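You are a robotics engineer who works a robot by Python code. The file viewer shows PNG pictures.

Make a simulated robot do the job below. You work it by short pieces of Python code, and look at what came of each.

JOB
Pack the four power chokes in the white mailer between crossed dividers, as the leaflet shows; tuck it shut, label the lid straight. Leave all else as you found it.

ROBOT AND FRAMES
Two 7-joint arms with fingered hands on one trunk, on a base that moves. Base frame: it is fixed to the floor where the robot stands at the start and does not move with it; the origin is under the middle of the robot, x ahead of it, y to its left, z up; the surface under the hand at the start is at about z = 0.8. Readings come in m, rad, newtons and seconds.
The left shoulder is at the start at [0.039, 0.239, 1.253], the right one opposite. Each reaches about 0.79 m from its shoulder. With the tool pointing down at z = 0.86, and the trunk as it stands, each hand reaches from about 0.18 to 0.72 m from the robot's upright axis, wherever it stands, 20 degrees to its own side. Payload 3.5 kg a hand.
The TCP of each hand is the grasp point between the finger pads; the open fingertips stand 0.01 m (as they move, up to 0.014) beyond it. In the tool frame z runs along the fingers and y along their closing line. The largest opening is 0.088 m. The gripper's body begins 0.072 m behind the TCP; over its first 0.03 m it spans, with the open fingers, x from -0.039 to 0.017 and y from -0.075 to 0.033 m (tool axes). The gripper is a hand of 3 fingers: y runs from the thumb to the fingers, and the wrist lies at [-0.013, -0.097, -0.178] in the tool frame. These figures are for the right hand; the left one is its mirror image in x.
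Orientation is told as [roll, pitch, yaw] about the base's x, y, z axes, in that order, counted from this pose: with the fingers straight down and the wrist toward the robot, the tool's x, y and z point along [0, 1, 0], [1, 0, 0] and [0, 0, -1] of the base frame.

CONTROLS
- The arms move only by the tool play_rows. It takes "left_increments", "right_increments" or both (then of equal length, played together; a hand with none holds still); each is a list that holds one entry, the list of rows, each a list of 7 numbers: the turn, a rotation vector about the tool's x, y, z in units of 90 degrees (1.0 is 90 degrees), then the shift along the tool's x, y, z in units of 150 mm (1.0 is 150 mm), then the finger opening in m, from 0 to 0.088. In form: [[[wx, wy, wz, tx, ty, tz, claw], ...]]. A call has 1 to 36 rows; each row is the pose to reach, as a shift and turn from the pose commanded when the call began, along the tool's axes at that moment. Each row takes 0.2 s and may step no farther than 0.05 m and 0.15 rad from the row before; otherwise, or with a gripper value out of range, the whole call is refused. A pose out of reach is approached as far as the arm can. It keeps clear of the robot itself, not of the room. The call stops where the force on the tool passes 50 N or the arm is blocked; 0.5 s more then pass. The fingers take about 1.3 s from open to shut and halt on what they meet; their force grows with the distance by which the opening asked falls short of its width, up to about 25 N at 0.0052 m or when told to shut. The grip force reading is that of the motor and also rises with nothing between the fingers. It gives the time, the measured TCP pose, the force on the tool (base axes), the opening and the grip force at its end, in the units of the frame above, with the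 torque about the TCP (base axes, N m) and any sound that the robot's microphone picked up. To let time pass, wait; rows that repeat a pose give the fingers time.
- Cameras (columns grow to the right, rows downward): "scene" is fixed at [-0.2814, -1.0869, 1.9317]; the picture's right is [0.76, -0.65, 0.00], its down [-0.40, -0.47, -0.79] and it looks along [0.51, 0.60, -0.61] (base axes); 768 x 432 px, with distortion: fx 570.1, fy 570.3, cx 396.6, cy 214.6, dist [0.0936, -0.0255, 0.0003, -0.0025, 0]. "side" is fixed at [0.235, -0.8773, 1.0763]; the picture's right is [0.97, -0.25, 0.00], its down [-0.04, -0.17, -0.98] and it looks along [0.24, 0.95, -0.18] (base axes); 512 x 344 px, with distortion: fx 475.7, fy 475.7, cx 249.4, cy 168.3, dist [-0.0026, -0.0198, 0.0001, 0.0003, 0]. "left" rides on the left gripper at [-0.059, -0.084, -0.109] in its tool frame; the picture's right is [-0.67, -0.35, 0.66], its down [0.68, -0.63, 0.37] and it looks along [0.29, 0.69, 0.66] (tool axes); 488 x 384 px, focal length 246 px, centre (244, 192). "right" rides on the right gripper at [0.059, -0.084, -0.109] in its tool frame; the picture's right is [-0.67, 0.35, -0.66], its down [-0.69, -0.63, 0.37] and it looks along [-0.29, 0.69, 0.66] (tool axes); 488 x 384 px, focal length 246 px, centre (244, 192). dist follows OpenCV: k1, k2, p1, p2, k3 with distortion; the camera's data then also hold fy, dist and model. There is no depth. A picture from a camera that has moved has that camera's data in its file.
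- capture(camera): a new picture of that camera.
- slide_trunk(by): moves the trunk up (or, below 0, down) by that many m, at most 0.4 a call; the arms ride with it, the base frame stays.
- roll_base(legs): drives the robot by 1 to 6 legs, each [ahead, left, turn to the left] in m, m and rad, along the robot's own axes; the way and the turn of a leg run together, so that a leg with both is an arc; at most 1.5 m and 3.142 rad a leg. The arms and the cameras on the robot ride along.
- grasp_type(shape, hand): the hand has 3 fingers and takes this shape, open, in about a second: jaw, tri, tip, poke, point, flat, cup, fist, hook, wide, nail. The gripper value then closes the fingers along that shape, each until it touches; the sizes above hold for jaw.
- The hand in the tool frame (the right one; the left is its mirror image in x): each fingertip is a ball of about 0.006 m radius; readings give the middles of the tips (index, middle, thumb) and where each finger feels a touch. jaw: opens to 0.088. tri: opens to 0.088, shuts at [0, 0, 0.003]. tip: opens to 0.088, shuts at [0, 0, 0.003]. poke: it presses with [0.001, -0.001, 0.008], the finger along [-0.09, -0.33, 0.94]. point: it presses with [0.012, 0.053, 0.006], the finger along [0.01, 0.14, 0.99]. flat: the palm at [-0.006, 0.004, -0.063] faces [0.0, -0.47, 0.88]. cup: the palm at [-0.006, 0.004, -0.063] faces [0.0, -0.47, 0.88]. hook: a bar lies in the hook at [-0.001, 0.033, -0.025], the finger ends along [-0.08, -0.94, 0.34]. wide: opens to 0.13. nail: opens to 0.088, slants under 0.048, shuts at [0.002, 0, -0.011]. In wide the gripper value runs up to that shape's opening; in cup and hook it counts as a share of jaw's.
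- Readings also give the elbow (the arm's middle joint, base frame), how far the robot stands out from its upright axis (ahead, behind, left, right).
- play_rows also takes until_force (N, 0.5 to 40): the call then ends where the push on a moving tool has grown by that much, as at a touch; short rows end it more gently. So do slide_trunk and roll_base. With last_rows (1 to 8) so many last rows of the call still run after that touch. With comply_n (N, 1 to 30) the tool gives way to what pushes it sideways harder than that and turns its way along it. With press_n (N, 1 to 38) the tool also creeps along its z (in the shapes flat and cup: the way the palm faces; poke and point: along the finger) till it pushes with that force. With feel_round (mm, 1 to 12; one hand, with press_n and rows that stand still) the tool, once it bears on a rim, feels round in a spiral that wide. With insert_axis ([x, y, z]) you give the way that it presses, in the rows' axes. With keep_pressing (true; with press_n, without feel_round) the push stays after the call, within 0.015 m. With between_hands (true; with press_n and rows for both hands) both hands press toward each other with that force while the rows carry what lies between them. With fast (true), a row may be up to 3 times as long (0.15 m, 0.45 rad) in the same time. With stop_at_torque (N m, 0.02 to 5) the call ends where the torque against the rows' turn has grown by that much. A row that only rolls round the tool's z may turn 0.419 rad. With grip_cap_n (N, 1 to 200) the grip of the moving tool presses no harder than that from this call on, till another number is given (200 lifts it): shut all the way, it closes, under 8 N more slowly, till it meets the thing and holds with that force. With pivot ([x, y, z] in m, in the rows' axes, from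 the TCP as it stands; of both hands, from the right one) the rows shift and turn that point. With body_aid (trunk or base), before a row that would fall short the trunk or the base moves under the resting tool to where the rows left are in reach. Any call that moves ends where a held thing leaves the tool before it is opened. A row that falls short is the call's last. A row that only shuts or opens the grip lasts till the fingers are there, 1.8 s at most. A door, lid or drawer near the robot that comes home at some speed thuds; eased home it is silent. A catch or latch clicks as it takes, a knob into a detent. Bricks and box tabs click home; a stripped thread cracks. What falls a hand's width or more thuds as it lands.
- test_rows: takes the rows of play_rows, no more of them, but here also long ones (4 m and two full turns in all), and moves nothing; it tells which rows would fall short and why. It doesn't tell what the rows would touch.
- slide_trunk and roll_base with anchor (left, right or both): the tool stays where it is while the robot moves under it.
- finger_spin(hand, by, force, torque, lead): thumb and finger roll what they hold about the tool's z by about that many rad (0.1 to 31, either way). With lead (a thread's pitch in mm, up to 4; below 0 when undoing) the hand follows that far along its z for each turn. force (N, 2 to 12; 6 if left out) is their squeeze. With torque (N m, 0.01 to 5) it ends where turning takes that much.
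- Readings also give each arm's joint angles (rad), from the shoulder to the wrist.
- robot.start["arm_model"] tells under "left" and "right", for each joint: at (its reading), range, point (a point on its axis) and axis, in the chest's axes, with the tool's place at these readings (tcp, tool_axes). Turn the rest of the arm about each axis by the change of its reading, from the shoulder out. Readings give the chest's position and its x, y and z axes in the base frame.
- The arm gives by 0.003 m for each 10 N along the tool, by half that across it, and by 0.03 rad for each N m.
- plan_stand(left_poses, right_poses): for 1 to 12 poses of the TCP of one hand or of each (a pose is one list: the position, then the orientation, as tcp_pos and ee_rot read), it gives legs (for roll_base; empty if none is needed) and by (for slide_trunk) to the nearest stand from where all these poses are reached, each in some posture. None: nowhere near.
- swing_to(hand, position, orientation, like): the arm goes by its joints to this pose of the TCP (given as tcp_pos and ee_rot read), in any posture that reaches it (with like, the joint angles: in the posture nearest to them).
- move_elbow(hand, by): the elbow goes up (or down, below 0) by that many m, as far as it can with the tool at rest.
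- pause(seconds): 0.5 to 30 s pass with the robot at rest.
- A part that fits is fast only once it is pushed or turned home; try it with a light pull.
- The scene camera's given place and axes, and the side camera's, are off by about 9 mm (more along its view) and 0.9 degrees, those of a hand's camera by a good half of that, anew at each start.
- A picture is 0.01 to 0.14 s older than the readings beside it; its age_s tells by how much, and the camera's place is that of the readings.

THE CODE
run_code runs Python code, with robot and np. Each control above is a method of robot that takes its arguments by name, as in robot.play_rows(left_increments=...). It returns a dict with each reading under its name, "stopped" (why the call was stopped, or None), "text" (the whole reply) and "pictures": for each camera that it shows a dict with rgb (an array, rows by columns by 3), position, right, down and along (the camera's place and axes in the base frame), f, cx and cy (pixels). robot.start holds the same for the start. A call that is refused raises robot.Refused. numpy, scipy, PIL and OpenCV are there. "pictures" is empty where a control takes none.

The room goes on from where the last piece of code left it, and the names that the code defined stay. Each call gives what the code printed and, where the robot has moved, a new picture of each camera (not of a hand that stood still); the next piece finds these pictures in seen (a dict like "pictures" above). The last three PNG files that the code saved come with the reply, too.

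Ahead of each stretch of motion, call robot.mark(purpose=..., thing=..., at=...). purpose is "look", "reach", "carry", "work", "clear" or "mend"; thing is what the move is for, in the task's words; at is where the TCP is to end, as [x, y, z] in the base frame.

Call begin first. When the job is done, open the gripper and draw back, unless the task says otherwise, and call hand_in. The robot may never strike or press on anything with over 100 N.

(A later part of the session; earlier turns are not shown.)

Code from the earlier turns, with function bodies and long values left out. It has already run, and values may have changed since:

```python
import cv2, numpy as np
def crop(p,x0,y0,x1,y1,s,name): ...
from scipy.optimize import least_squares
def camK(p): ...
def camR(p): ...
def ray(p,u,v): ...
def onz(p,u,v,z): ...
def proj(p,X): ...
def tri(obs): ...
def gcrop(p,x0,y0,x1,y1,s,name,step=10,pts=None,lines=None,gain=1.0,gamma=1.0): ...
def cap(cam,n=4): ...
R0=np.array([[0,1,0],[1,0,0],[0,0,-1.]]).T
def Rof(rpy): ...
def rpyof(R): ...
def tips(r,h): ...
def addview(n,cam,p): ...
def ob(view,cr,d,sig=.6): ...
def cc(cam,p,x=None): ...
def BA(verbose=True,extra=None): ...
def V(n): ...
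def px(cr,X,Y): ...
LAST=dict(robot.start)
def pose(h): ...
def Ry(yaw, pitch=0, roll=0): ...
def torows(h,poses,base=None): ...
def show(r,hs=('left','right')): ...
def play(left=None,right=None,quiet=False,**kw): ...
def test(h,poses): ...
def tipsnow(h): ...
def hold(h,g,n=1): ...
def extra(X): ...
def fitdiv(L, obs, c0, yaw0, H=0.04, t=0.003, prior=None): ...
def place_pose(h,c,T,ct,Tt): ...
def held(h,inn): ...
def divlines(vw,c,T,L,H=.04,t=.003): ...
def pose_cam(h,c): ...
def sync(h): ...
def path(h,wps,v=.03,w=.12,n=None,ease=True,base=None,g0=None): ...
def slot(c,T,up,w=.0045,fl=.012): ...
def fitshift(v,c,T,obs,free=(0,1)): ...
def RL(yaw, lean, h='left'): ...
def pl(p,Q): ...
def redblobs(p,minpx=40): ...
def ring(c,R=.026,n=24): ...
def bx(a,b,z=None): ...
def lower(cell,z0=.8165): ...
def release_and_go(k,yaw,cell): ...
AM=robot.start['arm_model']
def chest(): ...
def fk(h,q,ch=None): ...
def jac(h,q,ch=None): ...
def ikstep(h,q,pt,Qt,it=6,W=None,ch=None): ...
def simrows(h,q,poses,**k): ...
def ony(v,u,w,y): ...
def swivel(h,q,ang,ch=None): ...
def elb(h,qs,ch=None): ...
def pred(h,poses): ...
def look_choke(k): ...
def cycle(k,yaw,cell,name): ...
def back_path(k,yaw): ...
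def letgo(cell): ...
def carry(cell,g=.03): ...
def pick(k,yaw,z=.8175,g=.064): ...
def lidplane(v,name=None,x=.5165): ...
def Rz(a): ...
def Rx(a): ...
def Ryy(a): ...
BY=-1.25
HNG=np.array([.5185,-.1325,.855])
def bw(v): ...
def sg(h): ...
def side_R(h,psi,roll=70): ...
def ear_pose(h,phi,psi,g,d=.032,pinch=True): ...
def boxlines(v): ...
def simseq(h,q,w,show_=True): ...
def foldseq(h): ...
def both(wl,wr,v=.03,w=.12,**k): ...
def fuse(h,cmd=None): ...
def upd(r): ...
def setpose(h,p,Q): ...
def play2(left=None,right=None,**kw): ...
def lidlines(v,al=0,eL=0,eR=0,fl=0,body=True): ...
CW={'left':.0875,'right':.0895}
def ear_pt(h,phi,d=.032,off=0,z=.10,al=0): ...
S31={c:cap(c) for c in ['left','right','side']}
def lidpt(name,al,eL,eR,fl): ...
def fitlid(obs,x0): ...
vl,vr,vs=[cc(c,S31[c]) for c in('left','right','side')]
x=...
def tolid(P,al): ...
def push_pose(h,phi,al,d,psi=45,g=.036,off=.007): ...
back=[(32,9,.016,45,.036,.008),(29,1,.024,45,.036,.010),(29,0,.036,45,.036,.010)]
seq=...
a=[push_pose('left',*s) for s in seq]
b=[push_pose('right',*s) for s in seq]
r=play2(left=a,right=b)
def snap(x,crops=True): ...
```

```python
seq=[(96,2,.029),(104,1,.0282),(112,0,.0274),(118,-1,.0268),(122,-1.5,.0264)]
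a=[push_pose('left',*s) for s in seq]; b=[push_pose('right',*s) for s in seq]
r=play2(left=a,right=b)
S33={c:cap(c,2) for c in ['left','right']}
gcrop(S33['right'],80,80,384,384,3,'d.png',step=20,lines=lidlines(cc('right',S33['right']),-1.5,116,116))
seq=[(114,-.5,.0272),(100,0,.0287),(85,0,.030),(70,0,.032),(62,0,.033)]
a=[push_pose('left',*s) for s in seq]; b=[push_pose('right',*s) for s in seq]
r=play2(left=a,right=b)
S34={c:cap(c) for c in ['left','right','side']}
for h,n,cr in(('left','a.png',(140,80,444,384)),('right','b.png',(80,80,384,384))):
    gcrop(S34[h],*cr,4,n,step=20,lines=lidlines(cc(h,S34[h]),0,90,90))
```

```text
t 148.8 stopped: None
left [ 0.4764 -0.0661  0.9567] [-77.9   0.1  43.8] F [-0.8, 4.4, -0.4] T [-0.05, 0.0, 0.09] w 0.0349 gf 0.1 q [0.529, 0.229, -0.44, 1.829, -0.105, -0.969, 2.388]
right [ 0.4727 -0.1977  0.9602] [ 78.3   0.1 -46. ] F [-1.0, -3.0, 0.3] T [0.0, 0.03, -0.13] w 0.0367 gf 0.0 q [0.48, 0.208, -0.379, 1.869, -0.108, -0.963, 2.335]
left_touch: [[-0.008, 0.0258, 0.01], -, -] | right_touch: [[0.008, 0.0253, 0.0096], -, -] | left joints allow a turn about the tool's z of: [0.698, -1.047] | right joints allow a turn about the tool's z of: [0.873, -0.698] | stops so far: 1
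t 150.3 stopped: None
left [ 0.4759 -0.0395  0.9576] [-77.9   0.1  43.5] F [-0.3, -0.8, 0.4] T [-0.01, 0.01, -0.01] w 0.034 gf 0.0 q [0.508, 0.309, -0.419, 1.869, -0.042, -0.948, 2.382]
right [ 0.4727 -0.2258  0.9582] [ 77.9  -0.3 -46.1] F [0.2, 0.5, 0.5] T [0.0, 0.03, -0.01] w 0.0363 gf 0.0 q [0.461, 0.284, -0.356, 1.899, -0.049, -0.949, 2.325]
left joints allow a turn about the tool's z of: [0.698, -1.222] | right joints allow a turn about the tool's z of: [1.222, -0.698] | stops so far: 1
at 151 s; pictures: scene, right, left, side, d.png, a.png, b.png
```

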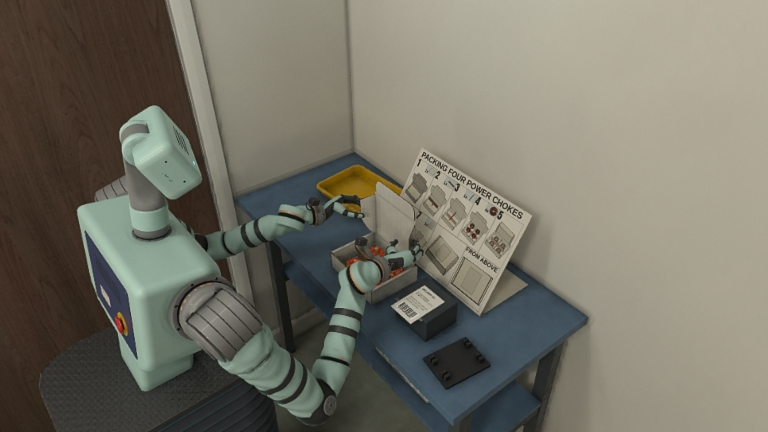

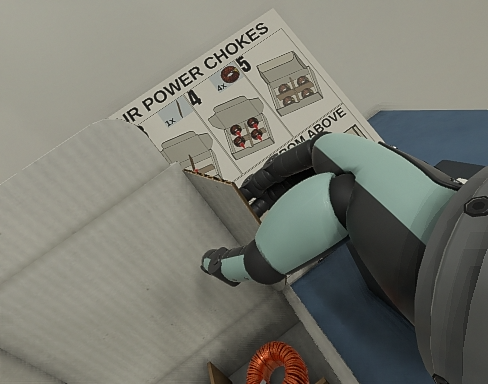

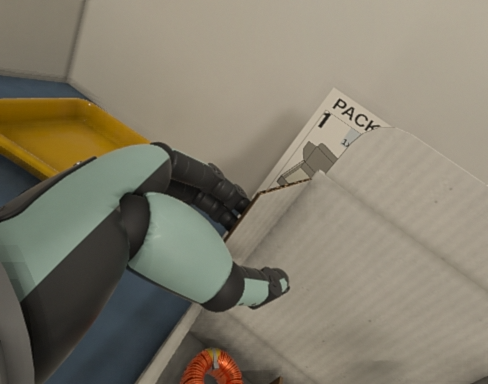

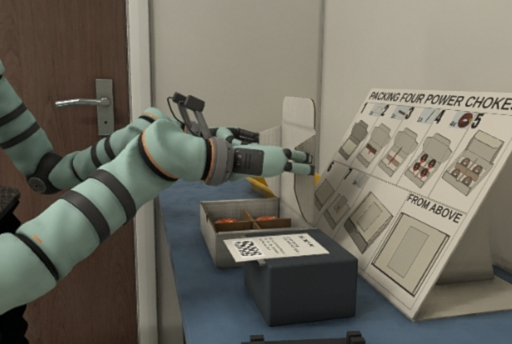

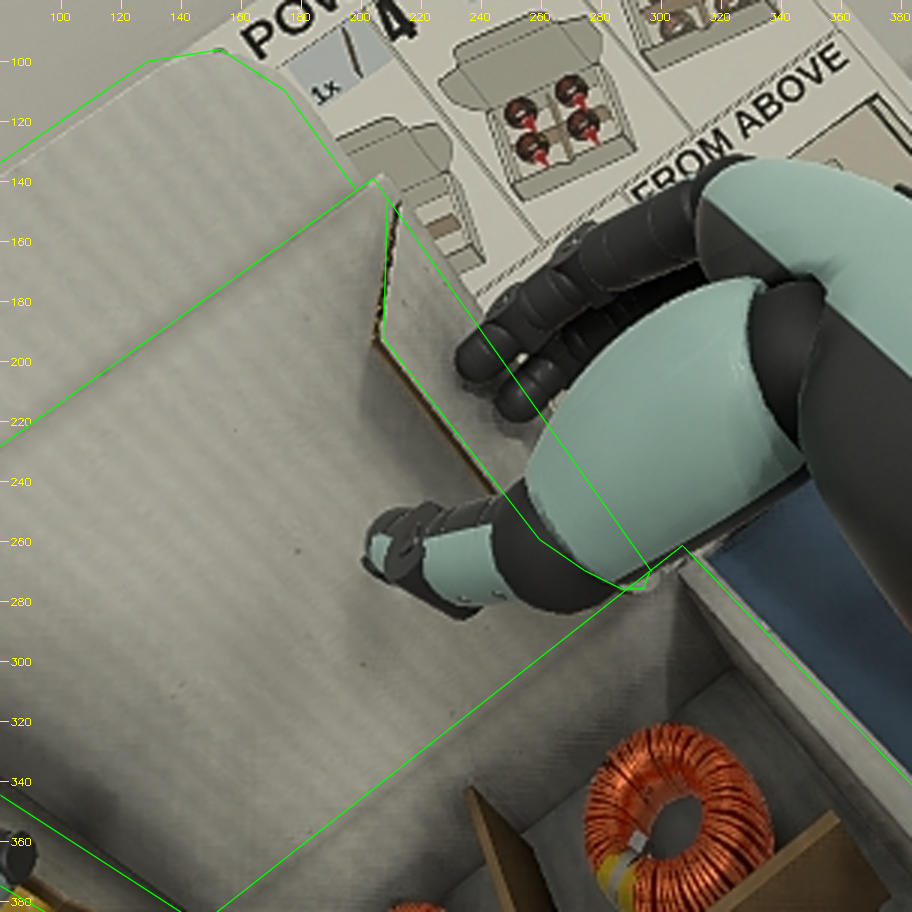

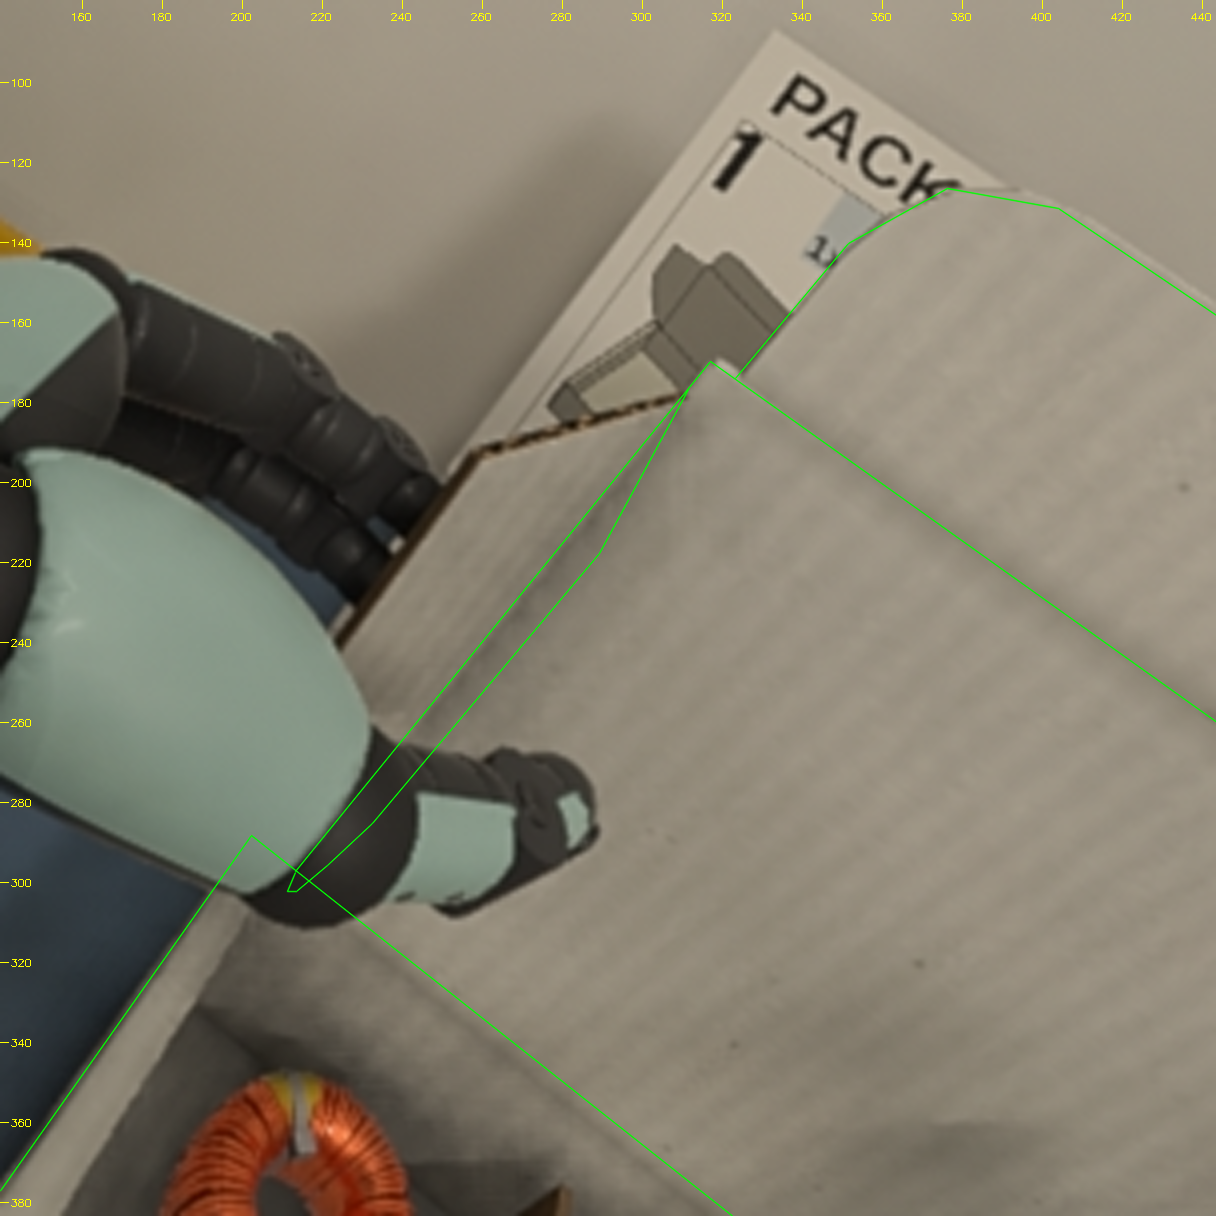

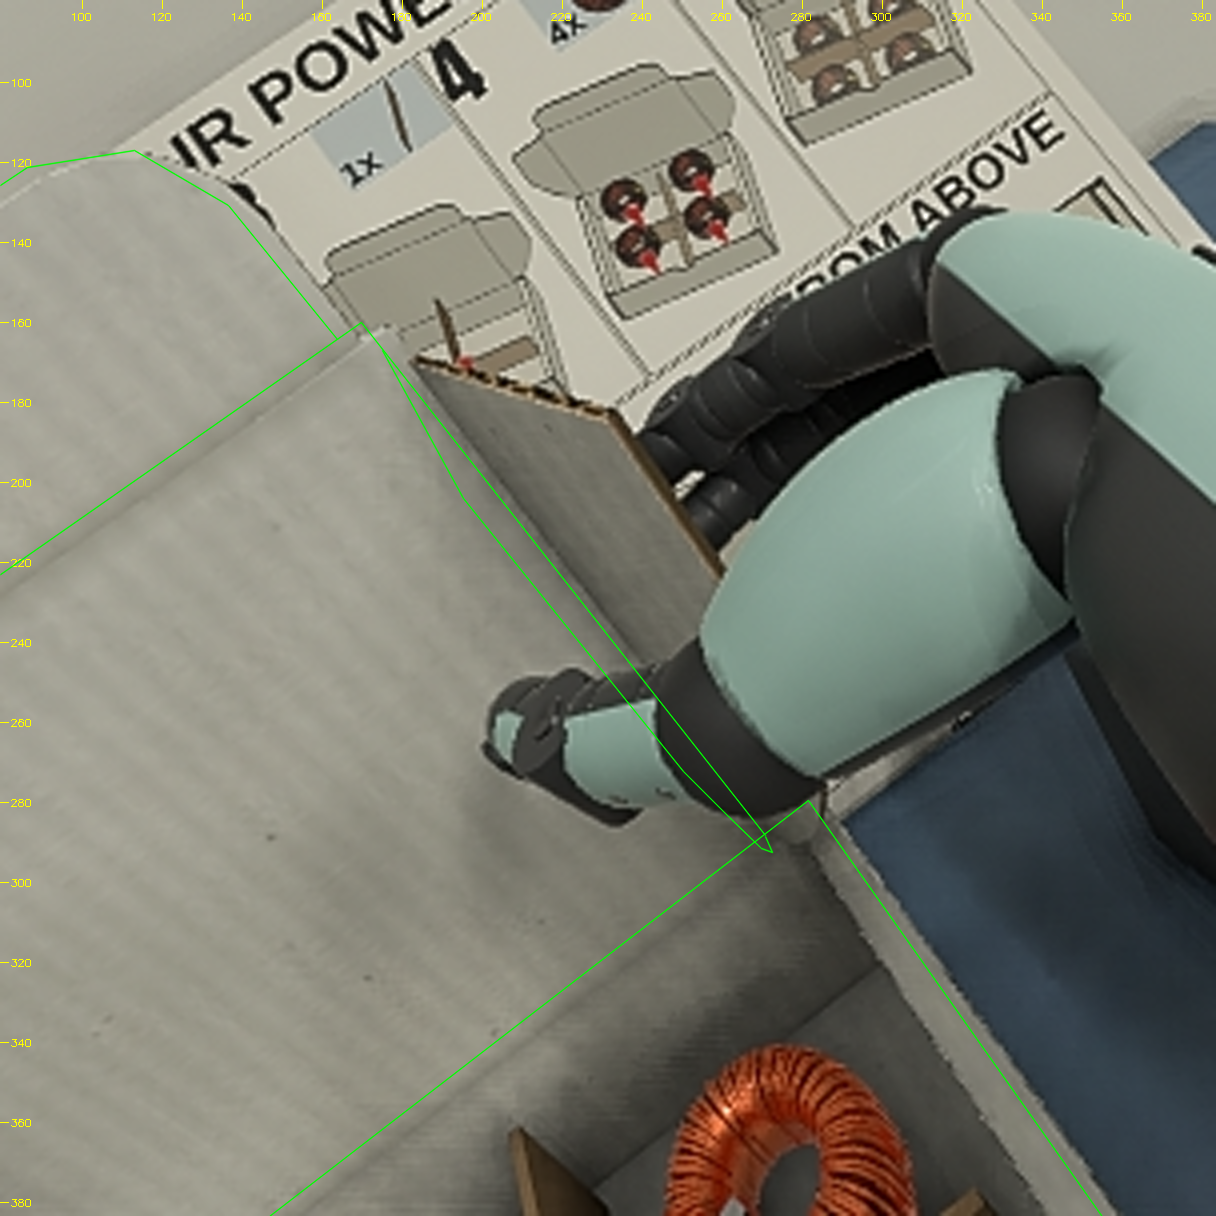

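```python
def L2W(P,al): return HNG+np.asarray(P,float)@(Rz(BY)@Ryy(-al)).T
def flap_pt(phi,d,al=0,off=0,y=0):
    f=np.radians(phi); return L2W(np.array([0,y,.15])+d*np.array([-np.sin(f),0,np.cos(f)])+off*np.array([np.cos(f),0,np.sin(f)]),al)
def top_R(pitch,yaw=0): return Rz(BY+yaw)@Ryy(pitch)@R0
def flap_pose(phi,pitch,g,d=.034,al=0,y=-.01):
    Q=top_R(pitch); return flap_pt(phi,d,al,y=y)-Q@np.array([0,-.001,.003]),Q,g
def C_pose(h,al,g=.032,out=0,back=0,s=.110,psi=-28,roll=55,phi=92):
    k=sg(h); Ql=Rz(k*psi)@Rx(-k*roll)@R0
    ti=Ql@np.array([-k*.005,g/2+.0062,.003]); tt=Ql@np.array([0,-g/2-.0068,.002])
    x=.007+back-ti[0]; d=-(x+tt[0])
    yth=k*(CW[h]+.007+out+d/np.tan(np.radians(phi)))
    p=np.array([x,yth-tt[1],s-tt[2]])
    return L2W(p,al),Rz(BY)@Ryy(-al)@Ql,g
# simple hand model
def handpts(h,g):
    t=np.clip(g/.088,0,1); I=lambda a,b:np.array(a)*(1-t)+np.array(b)*t
    ch=[([np.array([.010,.028,-.068]),I([.008,.023,-.028],[.009,.040,-.031]),I([.006,.014,-.010],[.007,.046,-.012]),I([.005,.006,.003],[.005,.049,.002])],[.010,.009,.0075,.006]),
        ([np.array([-.013,.033,-.068]),I([-.014,.037,-.025],[-.014,.054,-.036]),I([-.011,.02,-.005],[-.011,.054,-.013]),I([-.009,.006,.003],[-.009,.05,.003])],[.010,.009,.0075,.006]),
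        ([np.array([0,-.02,-.078]),I([0,-.023,-.042],[0,-.035,-.047]),I([0,-.012,-.013],[0,-.043,-.019]),I([0,-.007,.003],[0,-.05,.001])],[.015,.012,.009,.006]),
        ([np.array([.005,.022,-.072]),np.array([.0,-.04,-.112])],[.014,.02]),([np.array([-.015,.024,-.072]),np.array([-.024,-.04,-.112])],[.014,.02]),
        ([np.array([-.013,-.058,-.13]),np.array([-.013,-.097,-.178])],[.042,.052]),([np.array([.062,-.093,-.118]),np.array([.02,-.07,-.125])],[.024,.012])]
    names=['index','middle','thumb','palm','palm','wrist','camera']; P=[];Rr=[];N=[]
    for (pts,rs),nm in zip(ch,names):
        for i in range(len(pts)-1):
            for u in np.linspace(0,1,5): P.append(pts[i]*(1-u)+pts[i+1]*u); Rr.append(rs[i]*(1-u)+rs[i+1]*u); N.append(nm)
    P=np.array(P); P[:,0]*=-sg(h); return P,np.array(Rr),N
from scipy.spatial import cKDTree
def grid(o,a,b,n=.002):
    la,lb=np.linalg.norm(a),np.linalg.norm(b); u,v=np.meshgrid(np.linspace(0,1,int(la/n)+2),np.linspace(0,1,int(lb/n)+2)); return np.array(o)+u.reshape(-1,1)*a+v.reshape(-1,1)*b
def world(al,eL,eR,fl):
    W={}; A_=np.array
    W['lid']=L2W(grid([0,-.088,0],A_([0,.176,0]),A_([0,0,.15])),al)
    f=np.radians(fl); W['flap']=L2W(grid([0,-.082,.15],A_([0,.164,0]),.047*A_([-np.sin(f),0,np.cos(f)])),al)
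    for h,e in(('left',eL),('right',eR)):
        G=grid([0,0,0],A_([.044,0,0]),A_([0,0,.144])); d,z=G[:,0],G[:,2]; m=(z<.144-.35*d)&(z>np.interp(d,[0,.013,.025,.036,.044],[0,.008,.023,.045,.067])); d,z=d[m],z[m]; f=np.radians(e)
        W['ear'+h]=L2W(np.c_[-d*np.sin(f),sg(h)*(CW[h]+d*np.cos(f)),z],al)
    W['walls']=L2W(np.vstack([grid([-.154,-.1,-.054],A_([0,.2,0]),A_([0,0,.052]))]+[grid([-.154,y,-.054],A_([.154,0,0]),A_([0,0,.052])) for y in(-.099,-.095,-.092,.092,.095,.099)]),0)
    W['disp']=np.vstack([grid([.353,-.412,.874],A_([.14,0,0]),A_([0,.118,0]),.004),grid([.386,-.294,.8],A_([.107,0,0]),A_([0,0,.073]),.004)])
    W['leaflet']=grid([.556,-.442,.8],A_([.008,.42,0]),A_([.152,0,.265]),.005)
    W['table']=grid([.289,-.62,.799],A_([.4,0,0]),A_([0,1.,0]),.008)
    return {k:cKDTree(v) for k,v in W.items()}
def clear(h,poses,W,thr=.012):
    best={}
    for i,(p,Q,g) in enumerate(poses):
        P,Rr,N=handpts(h,g); X=p+P@Q.T
        for k,T in W.items():
            d=T.query(X)[0]-Rr-.0015
            for nm in set(N):
                m=min(d[j] for j in range(len(N)) if N[j]==nm)
                if m<thr and m<best.get((nm,k),(9,))[0]: best[(nm,k)]=(round(float(m),4),i)
    print(h,best)
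fuse('left',a[-1][0]);fuse('right',b[-1][0])
p,Q=pose('right')
wr=[(p-.035*Q[:,2]+[0,-.004,0],Q,.036,.02),([.45,-.215,1.045],Rz(-20)@Ryy(-12)@Rx(35)@R0,.026),(flap_pose(0,-10,.026,d=.072)[0]+[-.004,0,0],top_R(-10),.026)]
pr=path('right',wr,v=.03,w=.125); W=world(0,55,55,0); clear('right',pr,W)
q=simseq('right',LAST['right_joint angles'],[x[:3] for x in wr]+[flap_pose(0,-10,0),flap_pose(45,-45,0),flap_pose(90,-82,0),flap_pose(90,-82,0,d=.075),C_pose('right',0,out=.05),C_pose('right',0),C_pose('right',30),C_pose('right',58)])
p,Q=pose('left')
wl=[(p-.035*Q[:,2]+[0,.004,0],Q,.036,.02),([.47,.03,.965],side_R('left',5,65),.036),C_pose('left',0,out=.06,back=.004)]
pl_=path('left',wl,v=.03,w=.125); clear('left',pl_,W)
q=simseq('left',LAST['left_joint angles'],[x[:3] for x in wl]+[C_pose('left',0),C_pose('left',30),C_pose('left',58)])
for al in(0,58):
    W=world(al,92,92,45)
    for h in('left','right'): clear(h,[C_pose(h,al)],W,.03)
clear('right',[flap_pose(90,-82,0)],world(0,55,55,90),.03)
```

```text
right {('middle', 'earright'): (-0.0027, 0), ('index', 'earright'): (-0.0037, 0)}
   [ 0.38  0.37 -0.32  2.02  0.03 -0.96  2.31] elbow [ 0.032 -0.449  0.874] wrist [ 0.253 -0.308  0.989]
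   [ 0.94  0.61 -0.43  2.01  0.95 -1.77  1.94] elbow [ 0.171 -0.478  0.996] wrist [ 0.295 -0.278  1.16 ]
   [ 1.47  0.39 -0.67  1.36  1.13 -1.96  1.55] elbow [ 0.244 -0.366  1.111] wrist [ 0.388 -0.152  1.238]
   [ 1.41  0.39 -0.71  1.37  1.06 -1.88  1.53] elbow [ 0.24  -0.37   1.091] wrist [ 0.392 -0.152  1.2  ]
   [ 1.19  0.5  -0.97  1.78  0.31 -1.71  1.83] elbow [ 0.214 -0.419  1.033] wrist [ 0.298 -0.15   1.089]
   [ 1.08  0.45 -1.27  1.55 -0.57 -1.71  2.34] elbow [ 0.192 -0.414  0.991] wrist [ 0.292 -0.15   0.935]
   [ 1.01  0.47 -1.28  1.71 -0.58 -1.8   2.28] elbow [ 0.18  -0.425  0.978] wrist [ 0.251 -0.149  0.935]
   [ 1.63  0.83 -1.98  0.84 -0.03  1.15  2.19] elbow [ 0.223 -0.475  1.166] wrist [ 0.488 -0.449  1.058]
   [ 1.66  0.77 -1.97  0.89  0.01  1.02  2.26] elbow [ 0.231 -0.456  1.17 ] wrist [ 0.489 -0.399  1.058]
   [ 1.36  1.07 -1.53  1.5   0.18  0.42  1.69] elbow [ 0.176 -0.548  1.135] wrist [ 0.391 -0.396  1.019]
   [ 0.8   0.98 -0.97  1.64  0.07  0.35  1.05] elbow [ 0.113 -0.569  1.019] wrist [ 0.328 -0.395  0.942]
left {('middle', 'earleft'): (-0.0038, 0), ('index', 'earleft'): (-0.0047, 0)}
   [ 0.44  0.38 -0.39  1.99  0.02 -0.98  2.37] elbow [0.048 0.211 0.879] wrist [0.261 0.052 0.99 ]
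   [ 1.43  1.21 -1.66  1.64  1.04  0.19  1.73] elbow [0.154 0.336 1.163] wrist [0.362 0.19  1.029]
   [ 1.69  0.67 -2.26  0.66  0.2   1.31  2.07] elbow [0.238 0.194 1.163] wrist [0.506 0.193 1.058]
   [ 1.75  0.62 -2.24  0.79  0.27  1.12  2.13] elbow [0.242 0.176 1.176] wrist [0.5   0.133 1.058]
   [ 1.55  0.98 -1.79  1.45  0.52  0.51  1.41] elbow [0.2   0.281 1.162] wrist [0.402 0.135 1.019]
   [ 1.    0.99 -1.24  1.61  0.51  0.41  0.68] elbow [0.145 0.319 1.049] wrist [0.34  0.136 0.942]
left {('middle', 'lid'): (0.0031, 0), ('index', 'lid'): (-0.0008, 0), ('thumb', 'lid'): (0.0202, 0), ('index', 'flap'): (0.0188, 0), ('middle', 'earleft'): (0.008, 0), ('index', 'earleft'): (0.0094, 0), ('thumb', 'earleft'): (-0.0007, 0)}
right {('middle', 'lid'): (0.0031, 0), ('index', 'lid'): (-0.0008, 0), ('thumb', 'lid'): (0.0214, 0), ('index', 'flap'): (0.019, 0), ('middle', 'earright'): (0.008, 0), ('index', 'earright'): (0.0094, 0), ('thumb', 'earright'): (-0.0007, 0)}
left {('middle', 'lid'): (0.0031, 0), ('index', 'lid'): (-0.0008, 0), ('thumb', 'lid'): (0.0202, 0), ('index', 'flap'): (0.0188, 0), ('middle', 'earleft'): (0.008, 0), ('index', 'earleft'): (0.0094, 0), ('thumb', 'earleft'): (-0.0007, 0), ('thumb', 'walls'): (0.0265, 0)}
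right {('middle', 'lid'): (0.0031, 0), ('index', 'lid'): (-0.0008, 0), ('thumb', 'lid'): (0.0214, 0), ('index', 'flap'): (0.019, 0), ('middle', 'earright'): (0.008, 0), ('index', 'earright'): (0.0094, 0), ('thumb', 'earright'): (-0.0007, 0), ('thumb', 'walls'): (0.0265, 0), ('wrist', 'disp'): (0.0189, 0)}
right {('middle', 'lid'): (0.0262, 0), ('index', 'lid'): (0.0262, 0), ('thumb', 'lid'): (0.0273, 0), ('middle', 'flap'): (-0.0006, 0), ('index', 'flap'): (-0.0006, 0), ('thumb', 'flap'): (-0.0017, 0)}
at 151 s; pictures: none, as the robot has not moved
```

```python
import time
print([ (np.round(w[0],4), np.round(np.degrees(rpyof(w[1])),1), w[2:]) for w in wr])
print([ (np.round(w[0],4), np.round(np.degrees(rpyof(w[1])),1), w[2:]) for w in wl])
```

```text
[(array([ 0.4479, -0.2547,  0.9647]), array([ 77.9,  -0.3, -46. ]), (0.036, 0.02)), (array([ 0.45 , -0.215,  1.045]), array([ 35., -12., -20.]), (0.026,)), (array([ 0.5147, -0.1425,  1.0801]), array([ -0. , -10. ,  -1.2]), (0.026,))]
[(array([ 0.4525, -0.0093,  0.9648]), array([-77.9,  -0. ,  43.5]), (0.036, 0.02)), (array([0.47 , 0.03 , 0.965]), array([-65. ,   0. ,   3.7]), (0.036,)), (array([0.5155, 0.0119, 0.9661]), array([-55. ,   0. , -29.3]), (0.032,))]
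at 151 s; pictures: none, as the robot has not moved
```

```python
S=snap((0,55,55,0))
```

```text
at 151 s; pictures: a.png, b.png, c.png
```

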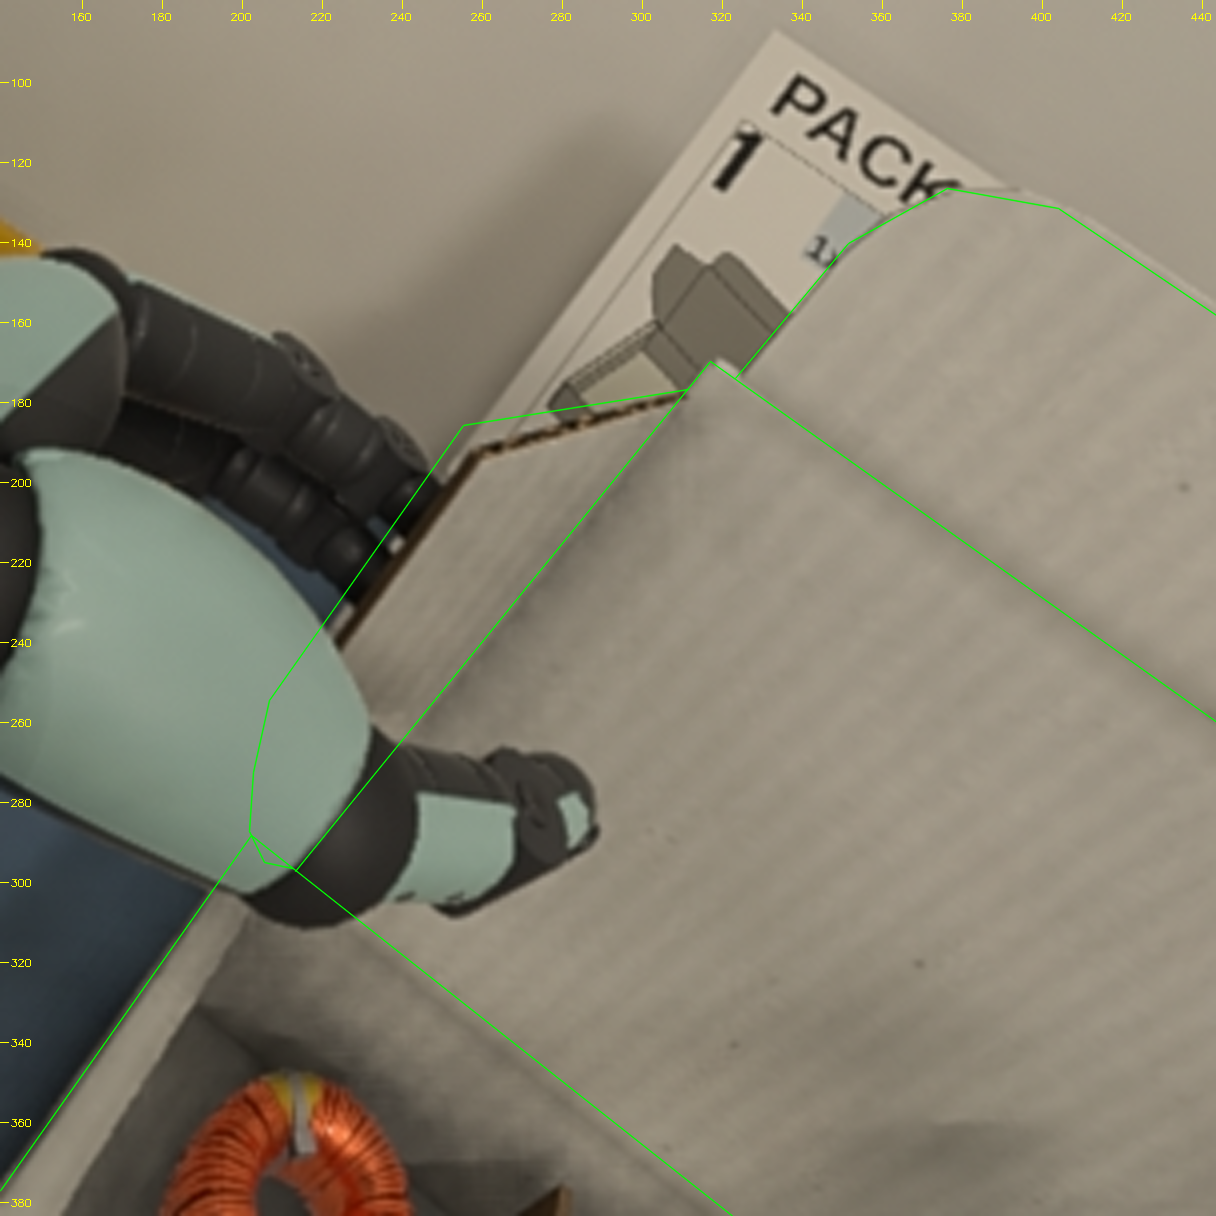

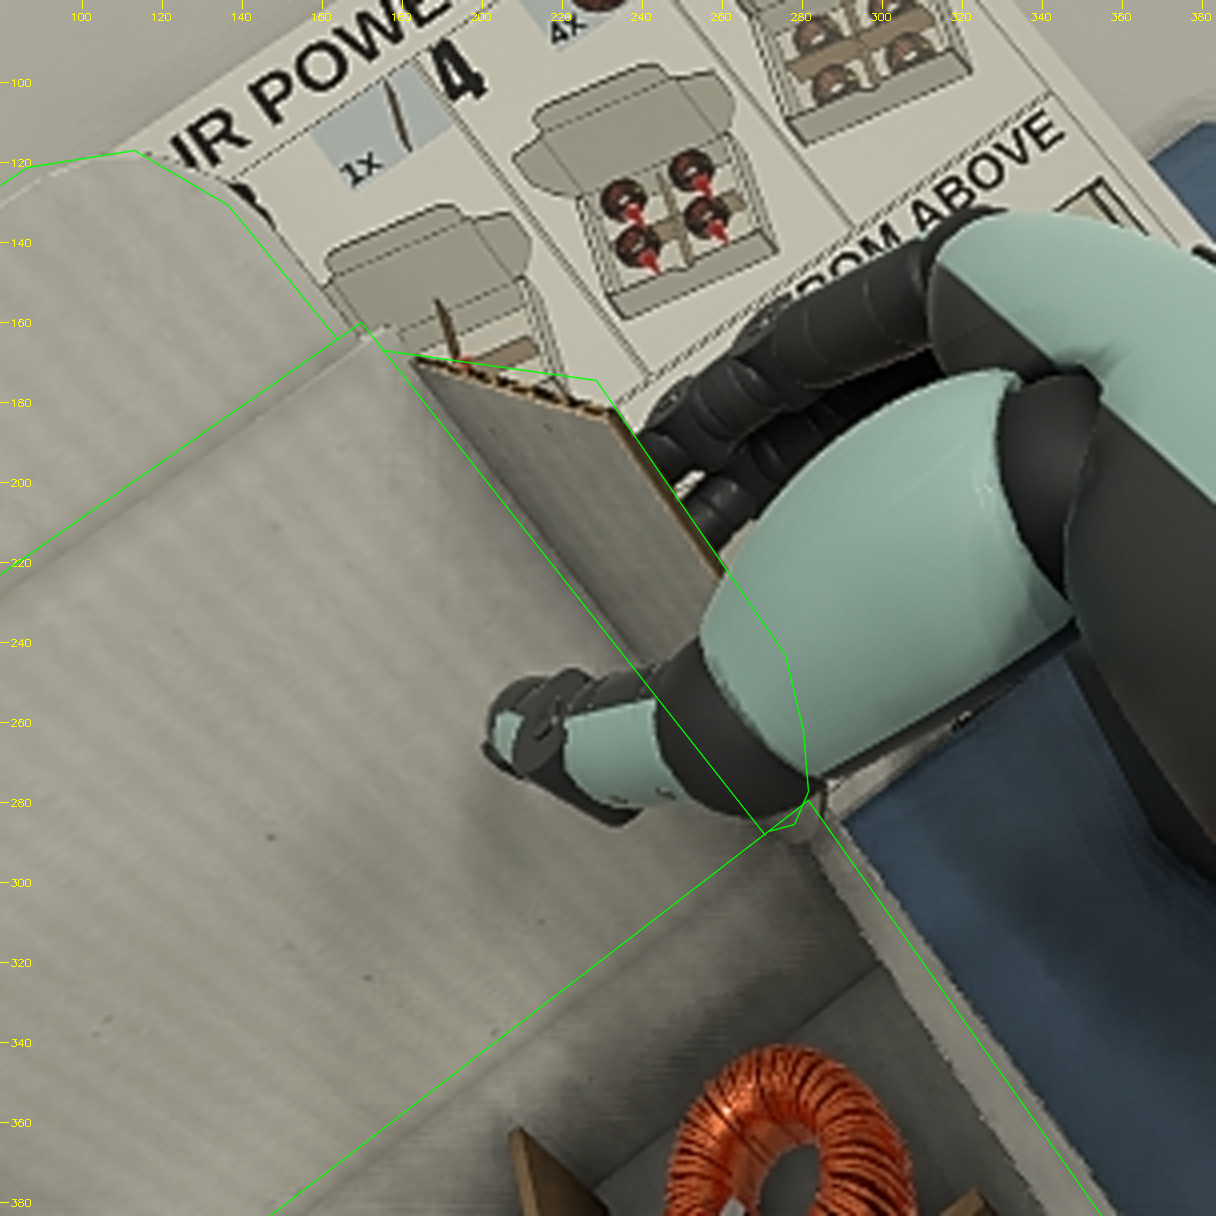

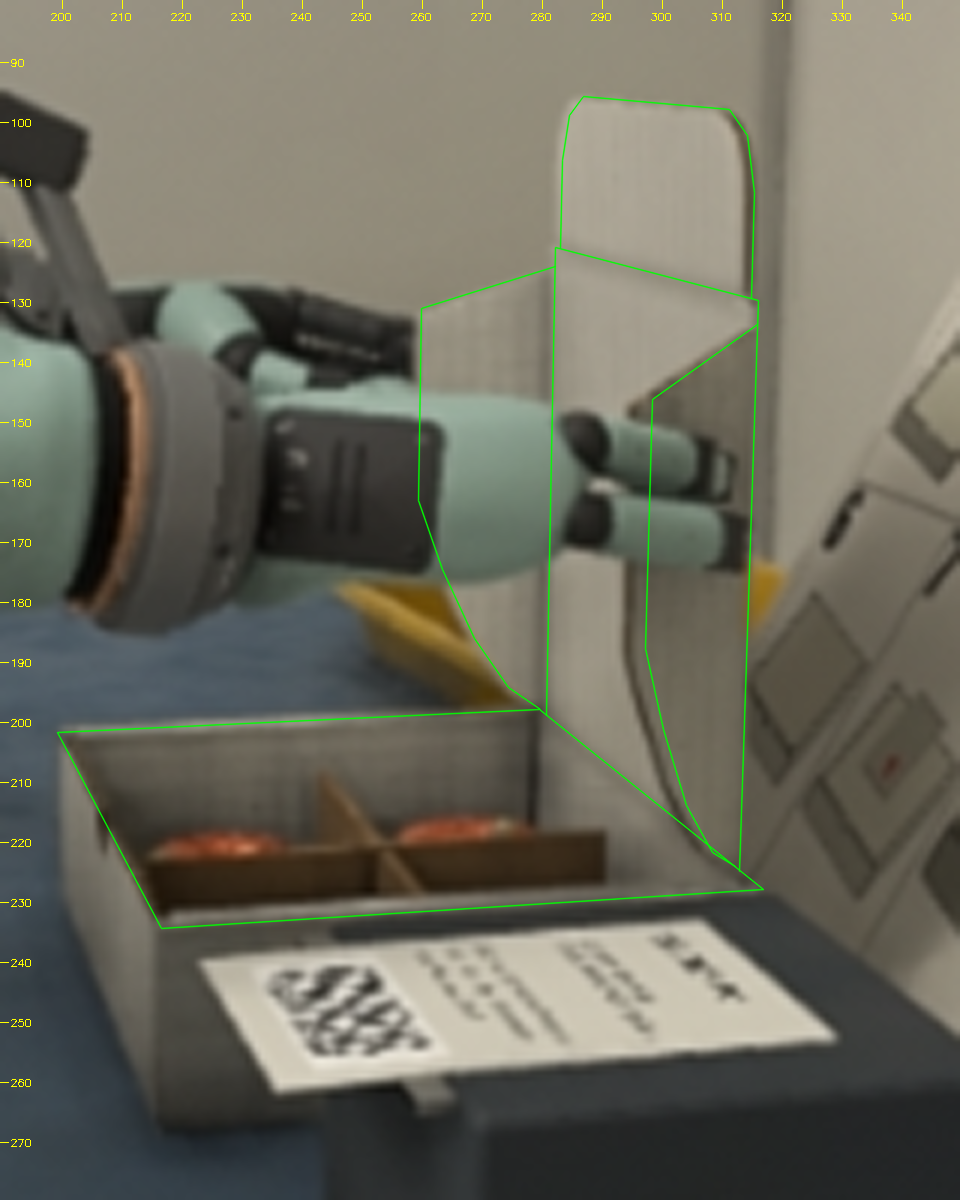

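```python
a,b=both(wl,wr,v=.03,w=.12)
print(len(a),len(b))
test('left',a); pred('left',a); test('right',b); pred('right',b)
print('left'); ql=simseq('left',LAST['left_joint angles'],wl+[C_pose('left',0)]+[C_pose('left',al) for al in (20,40,58)])
print('right'); qr=simseq('right',LAST['right_joint angles'],wr+[flap_pose(0,-10,0)]+[flap_pose(p,-10-p*.8,0) for p in (30,60,90)]+[flap_pose(90,-82,.03,d=.075)])
print(AM['left']['range'])
print(LAST['text'] if 'text' in LAST else '')
```

```text
17 17
every row is in reach
left fingertips at the last pose, as now bent (base frame): [[0.534, -0.006, 0.968], [0.538, 0.001, 0.956], [0.492, 0.021, 0.964]]
pred elbow y 0.187 0.353 z min 0.879 end [0.2388 0.1922 1.1643] margin [1.2  0.71 0.27 0.53 1.77 1.54 0.62]
every row is in reach
right fingertips at the last pose, as now bent (base frame): [[0.54, -0.138, 1.081], [0.539, -0.152, 1.081], [0.491, -0.142, 1.074]]
pred elbow y -0.494 -0.368 z min 0.874 end [ 0.2448 -0.368   1.114 ] margin [1.49 0.7  1.88 0.43 1.71 0.89 0.68]
left
   [ 0.44  0.38 -0.39  1.99  0.02 -0.98  2.37] elbow [0.048 0.211 0.879] wrist [0.261 0.052 0.99 ]
   [ 1.43  1.21 -1.66  1.64  1.04  0.19  1.73] elbow [0.154 0.336 1.163] wrist [0.362 0.19  1.029]
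   [ 1.69  0.67 -2.26  0.66  0.2   1.31  2.07] elbow [0.238 0.194 1.163] wrist [0.506 0.193 1.058]
   [ 1.75  0.62 -2.24  0.79  0.27  1.12  2.13] elbow [0.242 0.176 1.176] wrist [0.5   0.133 1.058]
   [ 1.69  0.9  -1.98  1.3   0.46  0.66  1.68] elbow [0.216 0.25  1.187] wrist [0.433 0.134 1.037]
   [ 1.35  1.03 -1.57  1.55  0.56  0.41  1.13] elbow [0.181 0.304 1.123] wrist [0.376 0.135 0.995]
   [ 1.    0.99 -1.24  1.61  0.51  0.41  0.68] elbow [0.145 0.319 1.049] wrist [0.34  0.136 0.942]
right
   [ 0.38  0.37 -0.32  2.02  0.03 -0.96  2.31] elbow [ 0.032 -0.449  0.874] wrist [ 0.253 -0.308  0.989]
   [ 0.94  0.61 -0.43  2.01  0.95 -1.77  1.94] elbow [ 0.171 -0.478  0.996] wrist [ 0.295 -0.278  1.16 ]
   [ 1.47  0.39 -0.67  1.36  1.13 -1.96  1.55] elbow [ 0.244 -0.366  1.111] wrist [ 0.388 -0.152  1.238]
   [ 1.41  0.39 -0.71  1.37  1.06 -1.88  1.53] elbow [ 0.24  -0.37   1.091] wrist [ 0.392 -0.152  1.2  ]
   [ 1.25  0.48 -0.87  1.71  0.58 -1.76  1.72] elbow [ 0.223 -0.408  1.049] wrist [ 0.32  -0.151  1.131]
   [ 1.14  0.51 -1.09  1.78 -0.02 -1.67  1.98] elbow [ 0.205 -0.425  1.017] wrist [ 0.284 -0.15   1.037]
   [ 1.08  0.45 -1.27  1.55 -0.57 -1.71  2.34] elbow [ 0.192 -0.414  0.991] wrist [ 0.292 -0.15   0.935]
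   [ 1.02  0.47 -1.28  1.71 -0.57 -1.8   2.28] elbow [ 0.181 -0.425  0.978] wrist [ 0.251 -0.149  0.935]
[[-1.15192, 2.96706], [-0.40143, 2.56563], [-2.56563, 2.56563], [0.03491, 2.51327], [-2.86234, 2.86234], [-2.86234, 2.86234], [-3.00197, 3.00197]]
time_s: 150.3
left_tcp_pos: [0.4759, -0.0395, 0.9576]
left_ee_rot: [-1.359, 0.002, 0.76]
left_ft_force: [-0.3, -0.8, 0.4]
left_wrist_torque: [-0.01, 0.01, -0.01]
left_grip_width: 0.034
left_finger_force: 0.0
left_shape: jaw
left_fingertips: [[-0.0061, 0.0228, 0.0031], [0.0103, 0.0235, 0.0043], [0.0006, -0.0249, 0.0022]]
left_joint angles: [0.508, 0.309, -0.419, 1.869, -0.042, -0.948, 2.382]
left_elbow: [0.0683, 0.1851, 0.8832]
right_tcp_pos: [0.4727, -0.2258, 0.9582]
right_ee_rot: [1.36, -0.006, -0.804]
right_ft_force: [0.2, 0.5, 0.5]
right_wrist_torque: [0.0, 0.03, -0.01]
right_grip_width: 0.0363
right_finger_force: 0.0
right_shape: jaw
right_fingertips: [[0.005, 0.0237, 0.0024], [-0.0089, 0.0236, 0.0027], [0.0, -0.0246, 0.0025]]
right_joint angles: [0.461, 0.284, -0.356, 1.899, -0.049, -0.949, 2.325]
right_elbow: [0.0508, -0.4245, 0.8753]
left joints allow a turn about the tool's z of: [0.698, -1.222]
right joints allow a turn about the tool's z of: [1.222, -0.698]
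trunk travel left (down, up): [-0.226, 0.229]
robot x, y, heading: [-0.133, -0.1244, -0.003]
stands out: [0.635, 0.234, 0.373, 0.368]
chest position: [-0.1136, -0.1205, 1.1481]
chest axes: [[0.9898, 0.0001, -0.1425], [-0.0001, 1.0, 0.0], [0.1425, 0.0, 0.9898]]
stops so far: 1
at 151 s; pictures: scene, side
```

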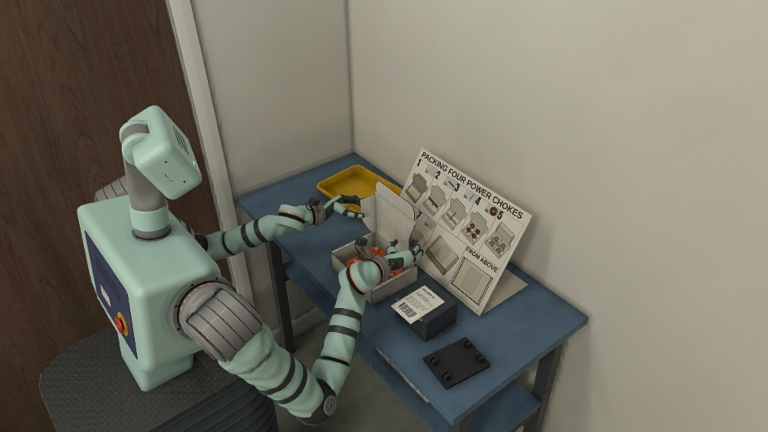

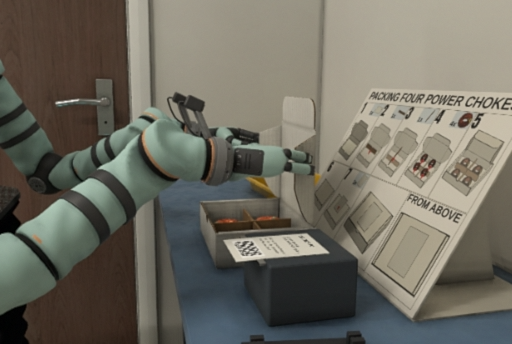

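```python
def sols(h,p,Q,n=60,seed=0):
    rng=np.random.default_rng(seed); lo,hi=np.array(AM[h]['range']).T; out=[]
    for i in range(n):
        q=np.array([.9,.4,0,1.2,0,0,0])+rng.normal(size=7)*[.4,.3,1,.3,1.2,1.,1.5]
        for k in range(40):
            qn=ikstep(h,q,p,Q,it=1); d=qn-q; q=q+d*min(1,.3/max(1e-9,np.abs(d).max()))
        q=(q+np.pi)%(2*np.pi)-np.pi
        pp,QQ,P=fk(h,q)[:3]
        if np.linalg.norm(pp-p)<5e-4 and (q>lo+.1).all() and (q<hi-.1).all(): out.append((q,P[3]))
    return out
for al,out in((0,.06),(0,0),(30,0),(58,0)):
    p,Q,g=C_pose('left',al,out=out); o=sols('left',p,Q,80)
    print('al',al,out,len(o))
    for q,E in sorted([x for x in o if x[0][5]>0],key=lambda x:x[1][2])[::3]: print('   ',q.round(2),E.round(3))
```

```text
al 0 0.06 67
    [ 1.16  0.38  0.13  0.7  -2.41  1.81  2.43] [0.216 0.172 1.033]
    [ 1.18  0.54 -0.33  0.7  -1.87  1.59  2.53] [0.215 0.203 1.048]
    [ 1.22  0.62 -0.6   0.71 -1.55  1.47  2.55] [0.215 0.217 1.064]
    [ 1.28  0.68 -0.85  0.71 -1.27  1.37  2.53] [0.217 0.226 1.08 ]
    [1.54 0.07 1.7  0.72 2.11 2.2  1.76] [0.239 0.081 1.092]
    [ 1.34  0.73 -1.1   0.71 -1.    1.3   2.49] [0.22  0.23  1.097]
    [ 1.4   0.75 -1.29  0.72 -0.78  1.26  2.44] [0.222 0.231 1.111]
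    [ 1.48  0.77 -1.54  0.72 -0.52  1.23  2.36] [0.225 0.228 1.128]
    [ 1.63  0.74 -1.99  0.71 -0.06  1.23  2.18] [0.232 0.213 1.156]
    [ 1.68  0.71 -2.15  0.71  0.1   1.26  2.12] [0.235 0.206 1.164]
    [ 1.74  0.66 -2.39  0.71  0.33  1.32  2.02] [0.239 0.191 1.174]
al 0 0 66
    [ 1.16  0.25  0.17  0.78 -2.51  1.75  2.53] [0.215 0.136 1.021]
    [ 1.18  0.45 -0.34  0.78 -1.9   1.48  2.67] [0.217 0.178 1.038]
    [ 1.4  -0.05  1.23  0.79  2.59  2.12  2.02] [0.224 0.055 1.056]
    [ 1.51 -0.07  1.54  0.79  2.3   2.12  1.9 ] [0.228 0.043 1.079]
    [ 1.36  0.66 -1.1   0.79 -1.01  1.15  2.63] [0.226 0.211 1.094]
    [ 1.38  0.67 -1.16  0.79 -0.94  1.13  2.61] [0.227 0.211 1.099]
    [ 1.44  0.69 -1.33  0.79 -0.74  1.09  2.56] [0.23  0.211 1.113]
    [ 1.55  0.7  -1.63  0.79 -0.4   1.06  2.43] [0.234 0.206 1.137]
    [ 1.66  0.68 -1.94  0.79 -0.04  1.07  2.28] [0.239 0.193 1.159]
    [ 1.72  0.65 -2.12  0.79  0.16  1.1   2.19] [0.241 0.183 1.17 ]
    [ 1.79  0.58 -2.4   0.78  0.44  1.17  2.06] [0.244 0.164 1.184]
al 30 0 57
    [ 0.75  0.21  0.1   1.43 -2.34  1.49  2.4 ] [0.134 0.155 0.919]
    [ 0.76  0.42 -0.16  1.43 -2.01  1.22  2.55] [0.137 0.209 0.937]
    [ 0.82  0.64 -0.45  1.43 -1.66  0.93  2.63] [0.146 0.256 0.973]
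    [ 0.91  0.78 -0.68  1.44 -1.36  0.74  2.61] [0.155 0.28  1.008]
    [ 1.13  0.94 -1.1   1.45 -0.71  0.49  2.34] [0.172 0.299 1.071]
    [ 1.15  0.94 -1.13  1.45 -0.66  0.48  2.31] [0.173 0.299 1.076]
    [ 1.26  0.98 -1.32  1.45 -0.31  0.44  2.07] [0.181 0.299 1.101]
    [ 1.45  1.   -1.62  1.45  0.27  0.46  1.62] [0.193 0.289 1.141]
    [ 1.48  0.99 -1.67  1.45  0.35  0.47  1.55] [0.195 0.287 1.147]
    [ 1.52  0.99 -1.75  1.45  0.47  0.49  1.46] [0.198 0.283 1.157]
    [ 1.66  0.95 -1.97  1.45  0.75  0.59  1.23] [0.207 0.267 1.183]
al 58 0 59
    [ 0.49  0.14  0.07  1.58 -2.05  1.23  1.87] [0.061 0.152 0.872]
    [ 0.49  0.26 -0.05  1.58 -1.9   1.09  1.93] [0.063 0.183 0.878]
    [ 0.65 -0.29  0.62  1.59 -2.7   1.82  1.47] [0.077 0.031 0.893]
    [ 0.58  0.64 -0.47  1.59 -1.28  0.61  1.94] [0.086 0.271 0.93 ]
    [ 0.66  0.76 -0.65  1.59 -0.93  0.47  1.79] [0.1   0.294 0.959]
    [ 0.71  0.82 -0.75  1.59 -0.7   0.41  1.65] [0.108 0.303 0.975]
    [ 0.76  0.86 -0.85  1.6  -0.44  0.37  1.47] [0.115 0.309 0.991]
    [ 0.82  0.91 -0.95  1.6  -0.16  0.35  1.24] [0.123 0.314 1.007]
    [ 0.9   0.95 -1.09  1.6   0.2   0.37  0.95] [0.134 0.318 1.027]
    [ 0.98  0.98 -1.2   1.61  0.45  0.4   0.73] [0.143 0.319 1.044]
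    [ 1.05  1.   -1.31  1.61  0.63  0.44  0.58] [0.151 0.318 1.059]
    [ 1.12  1.01 -1.42  1.61  0.77  0.5   0.45] [0.159 0.316 1.074]
at 151 s; pictures: none, as the robot has not moved
```

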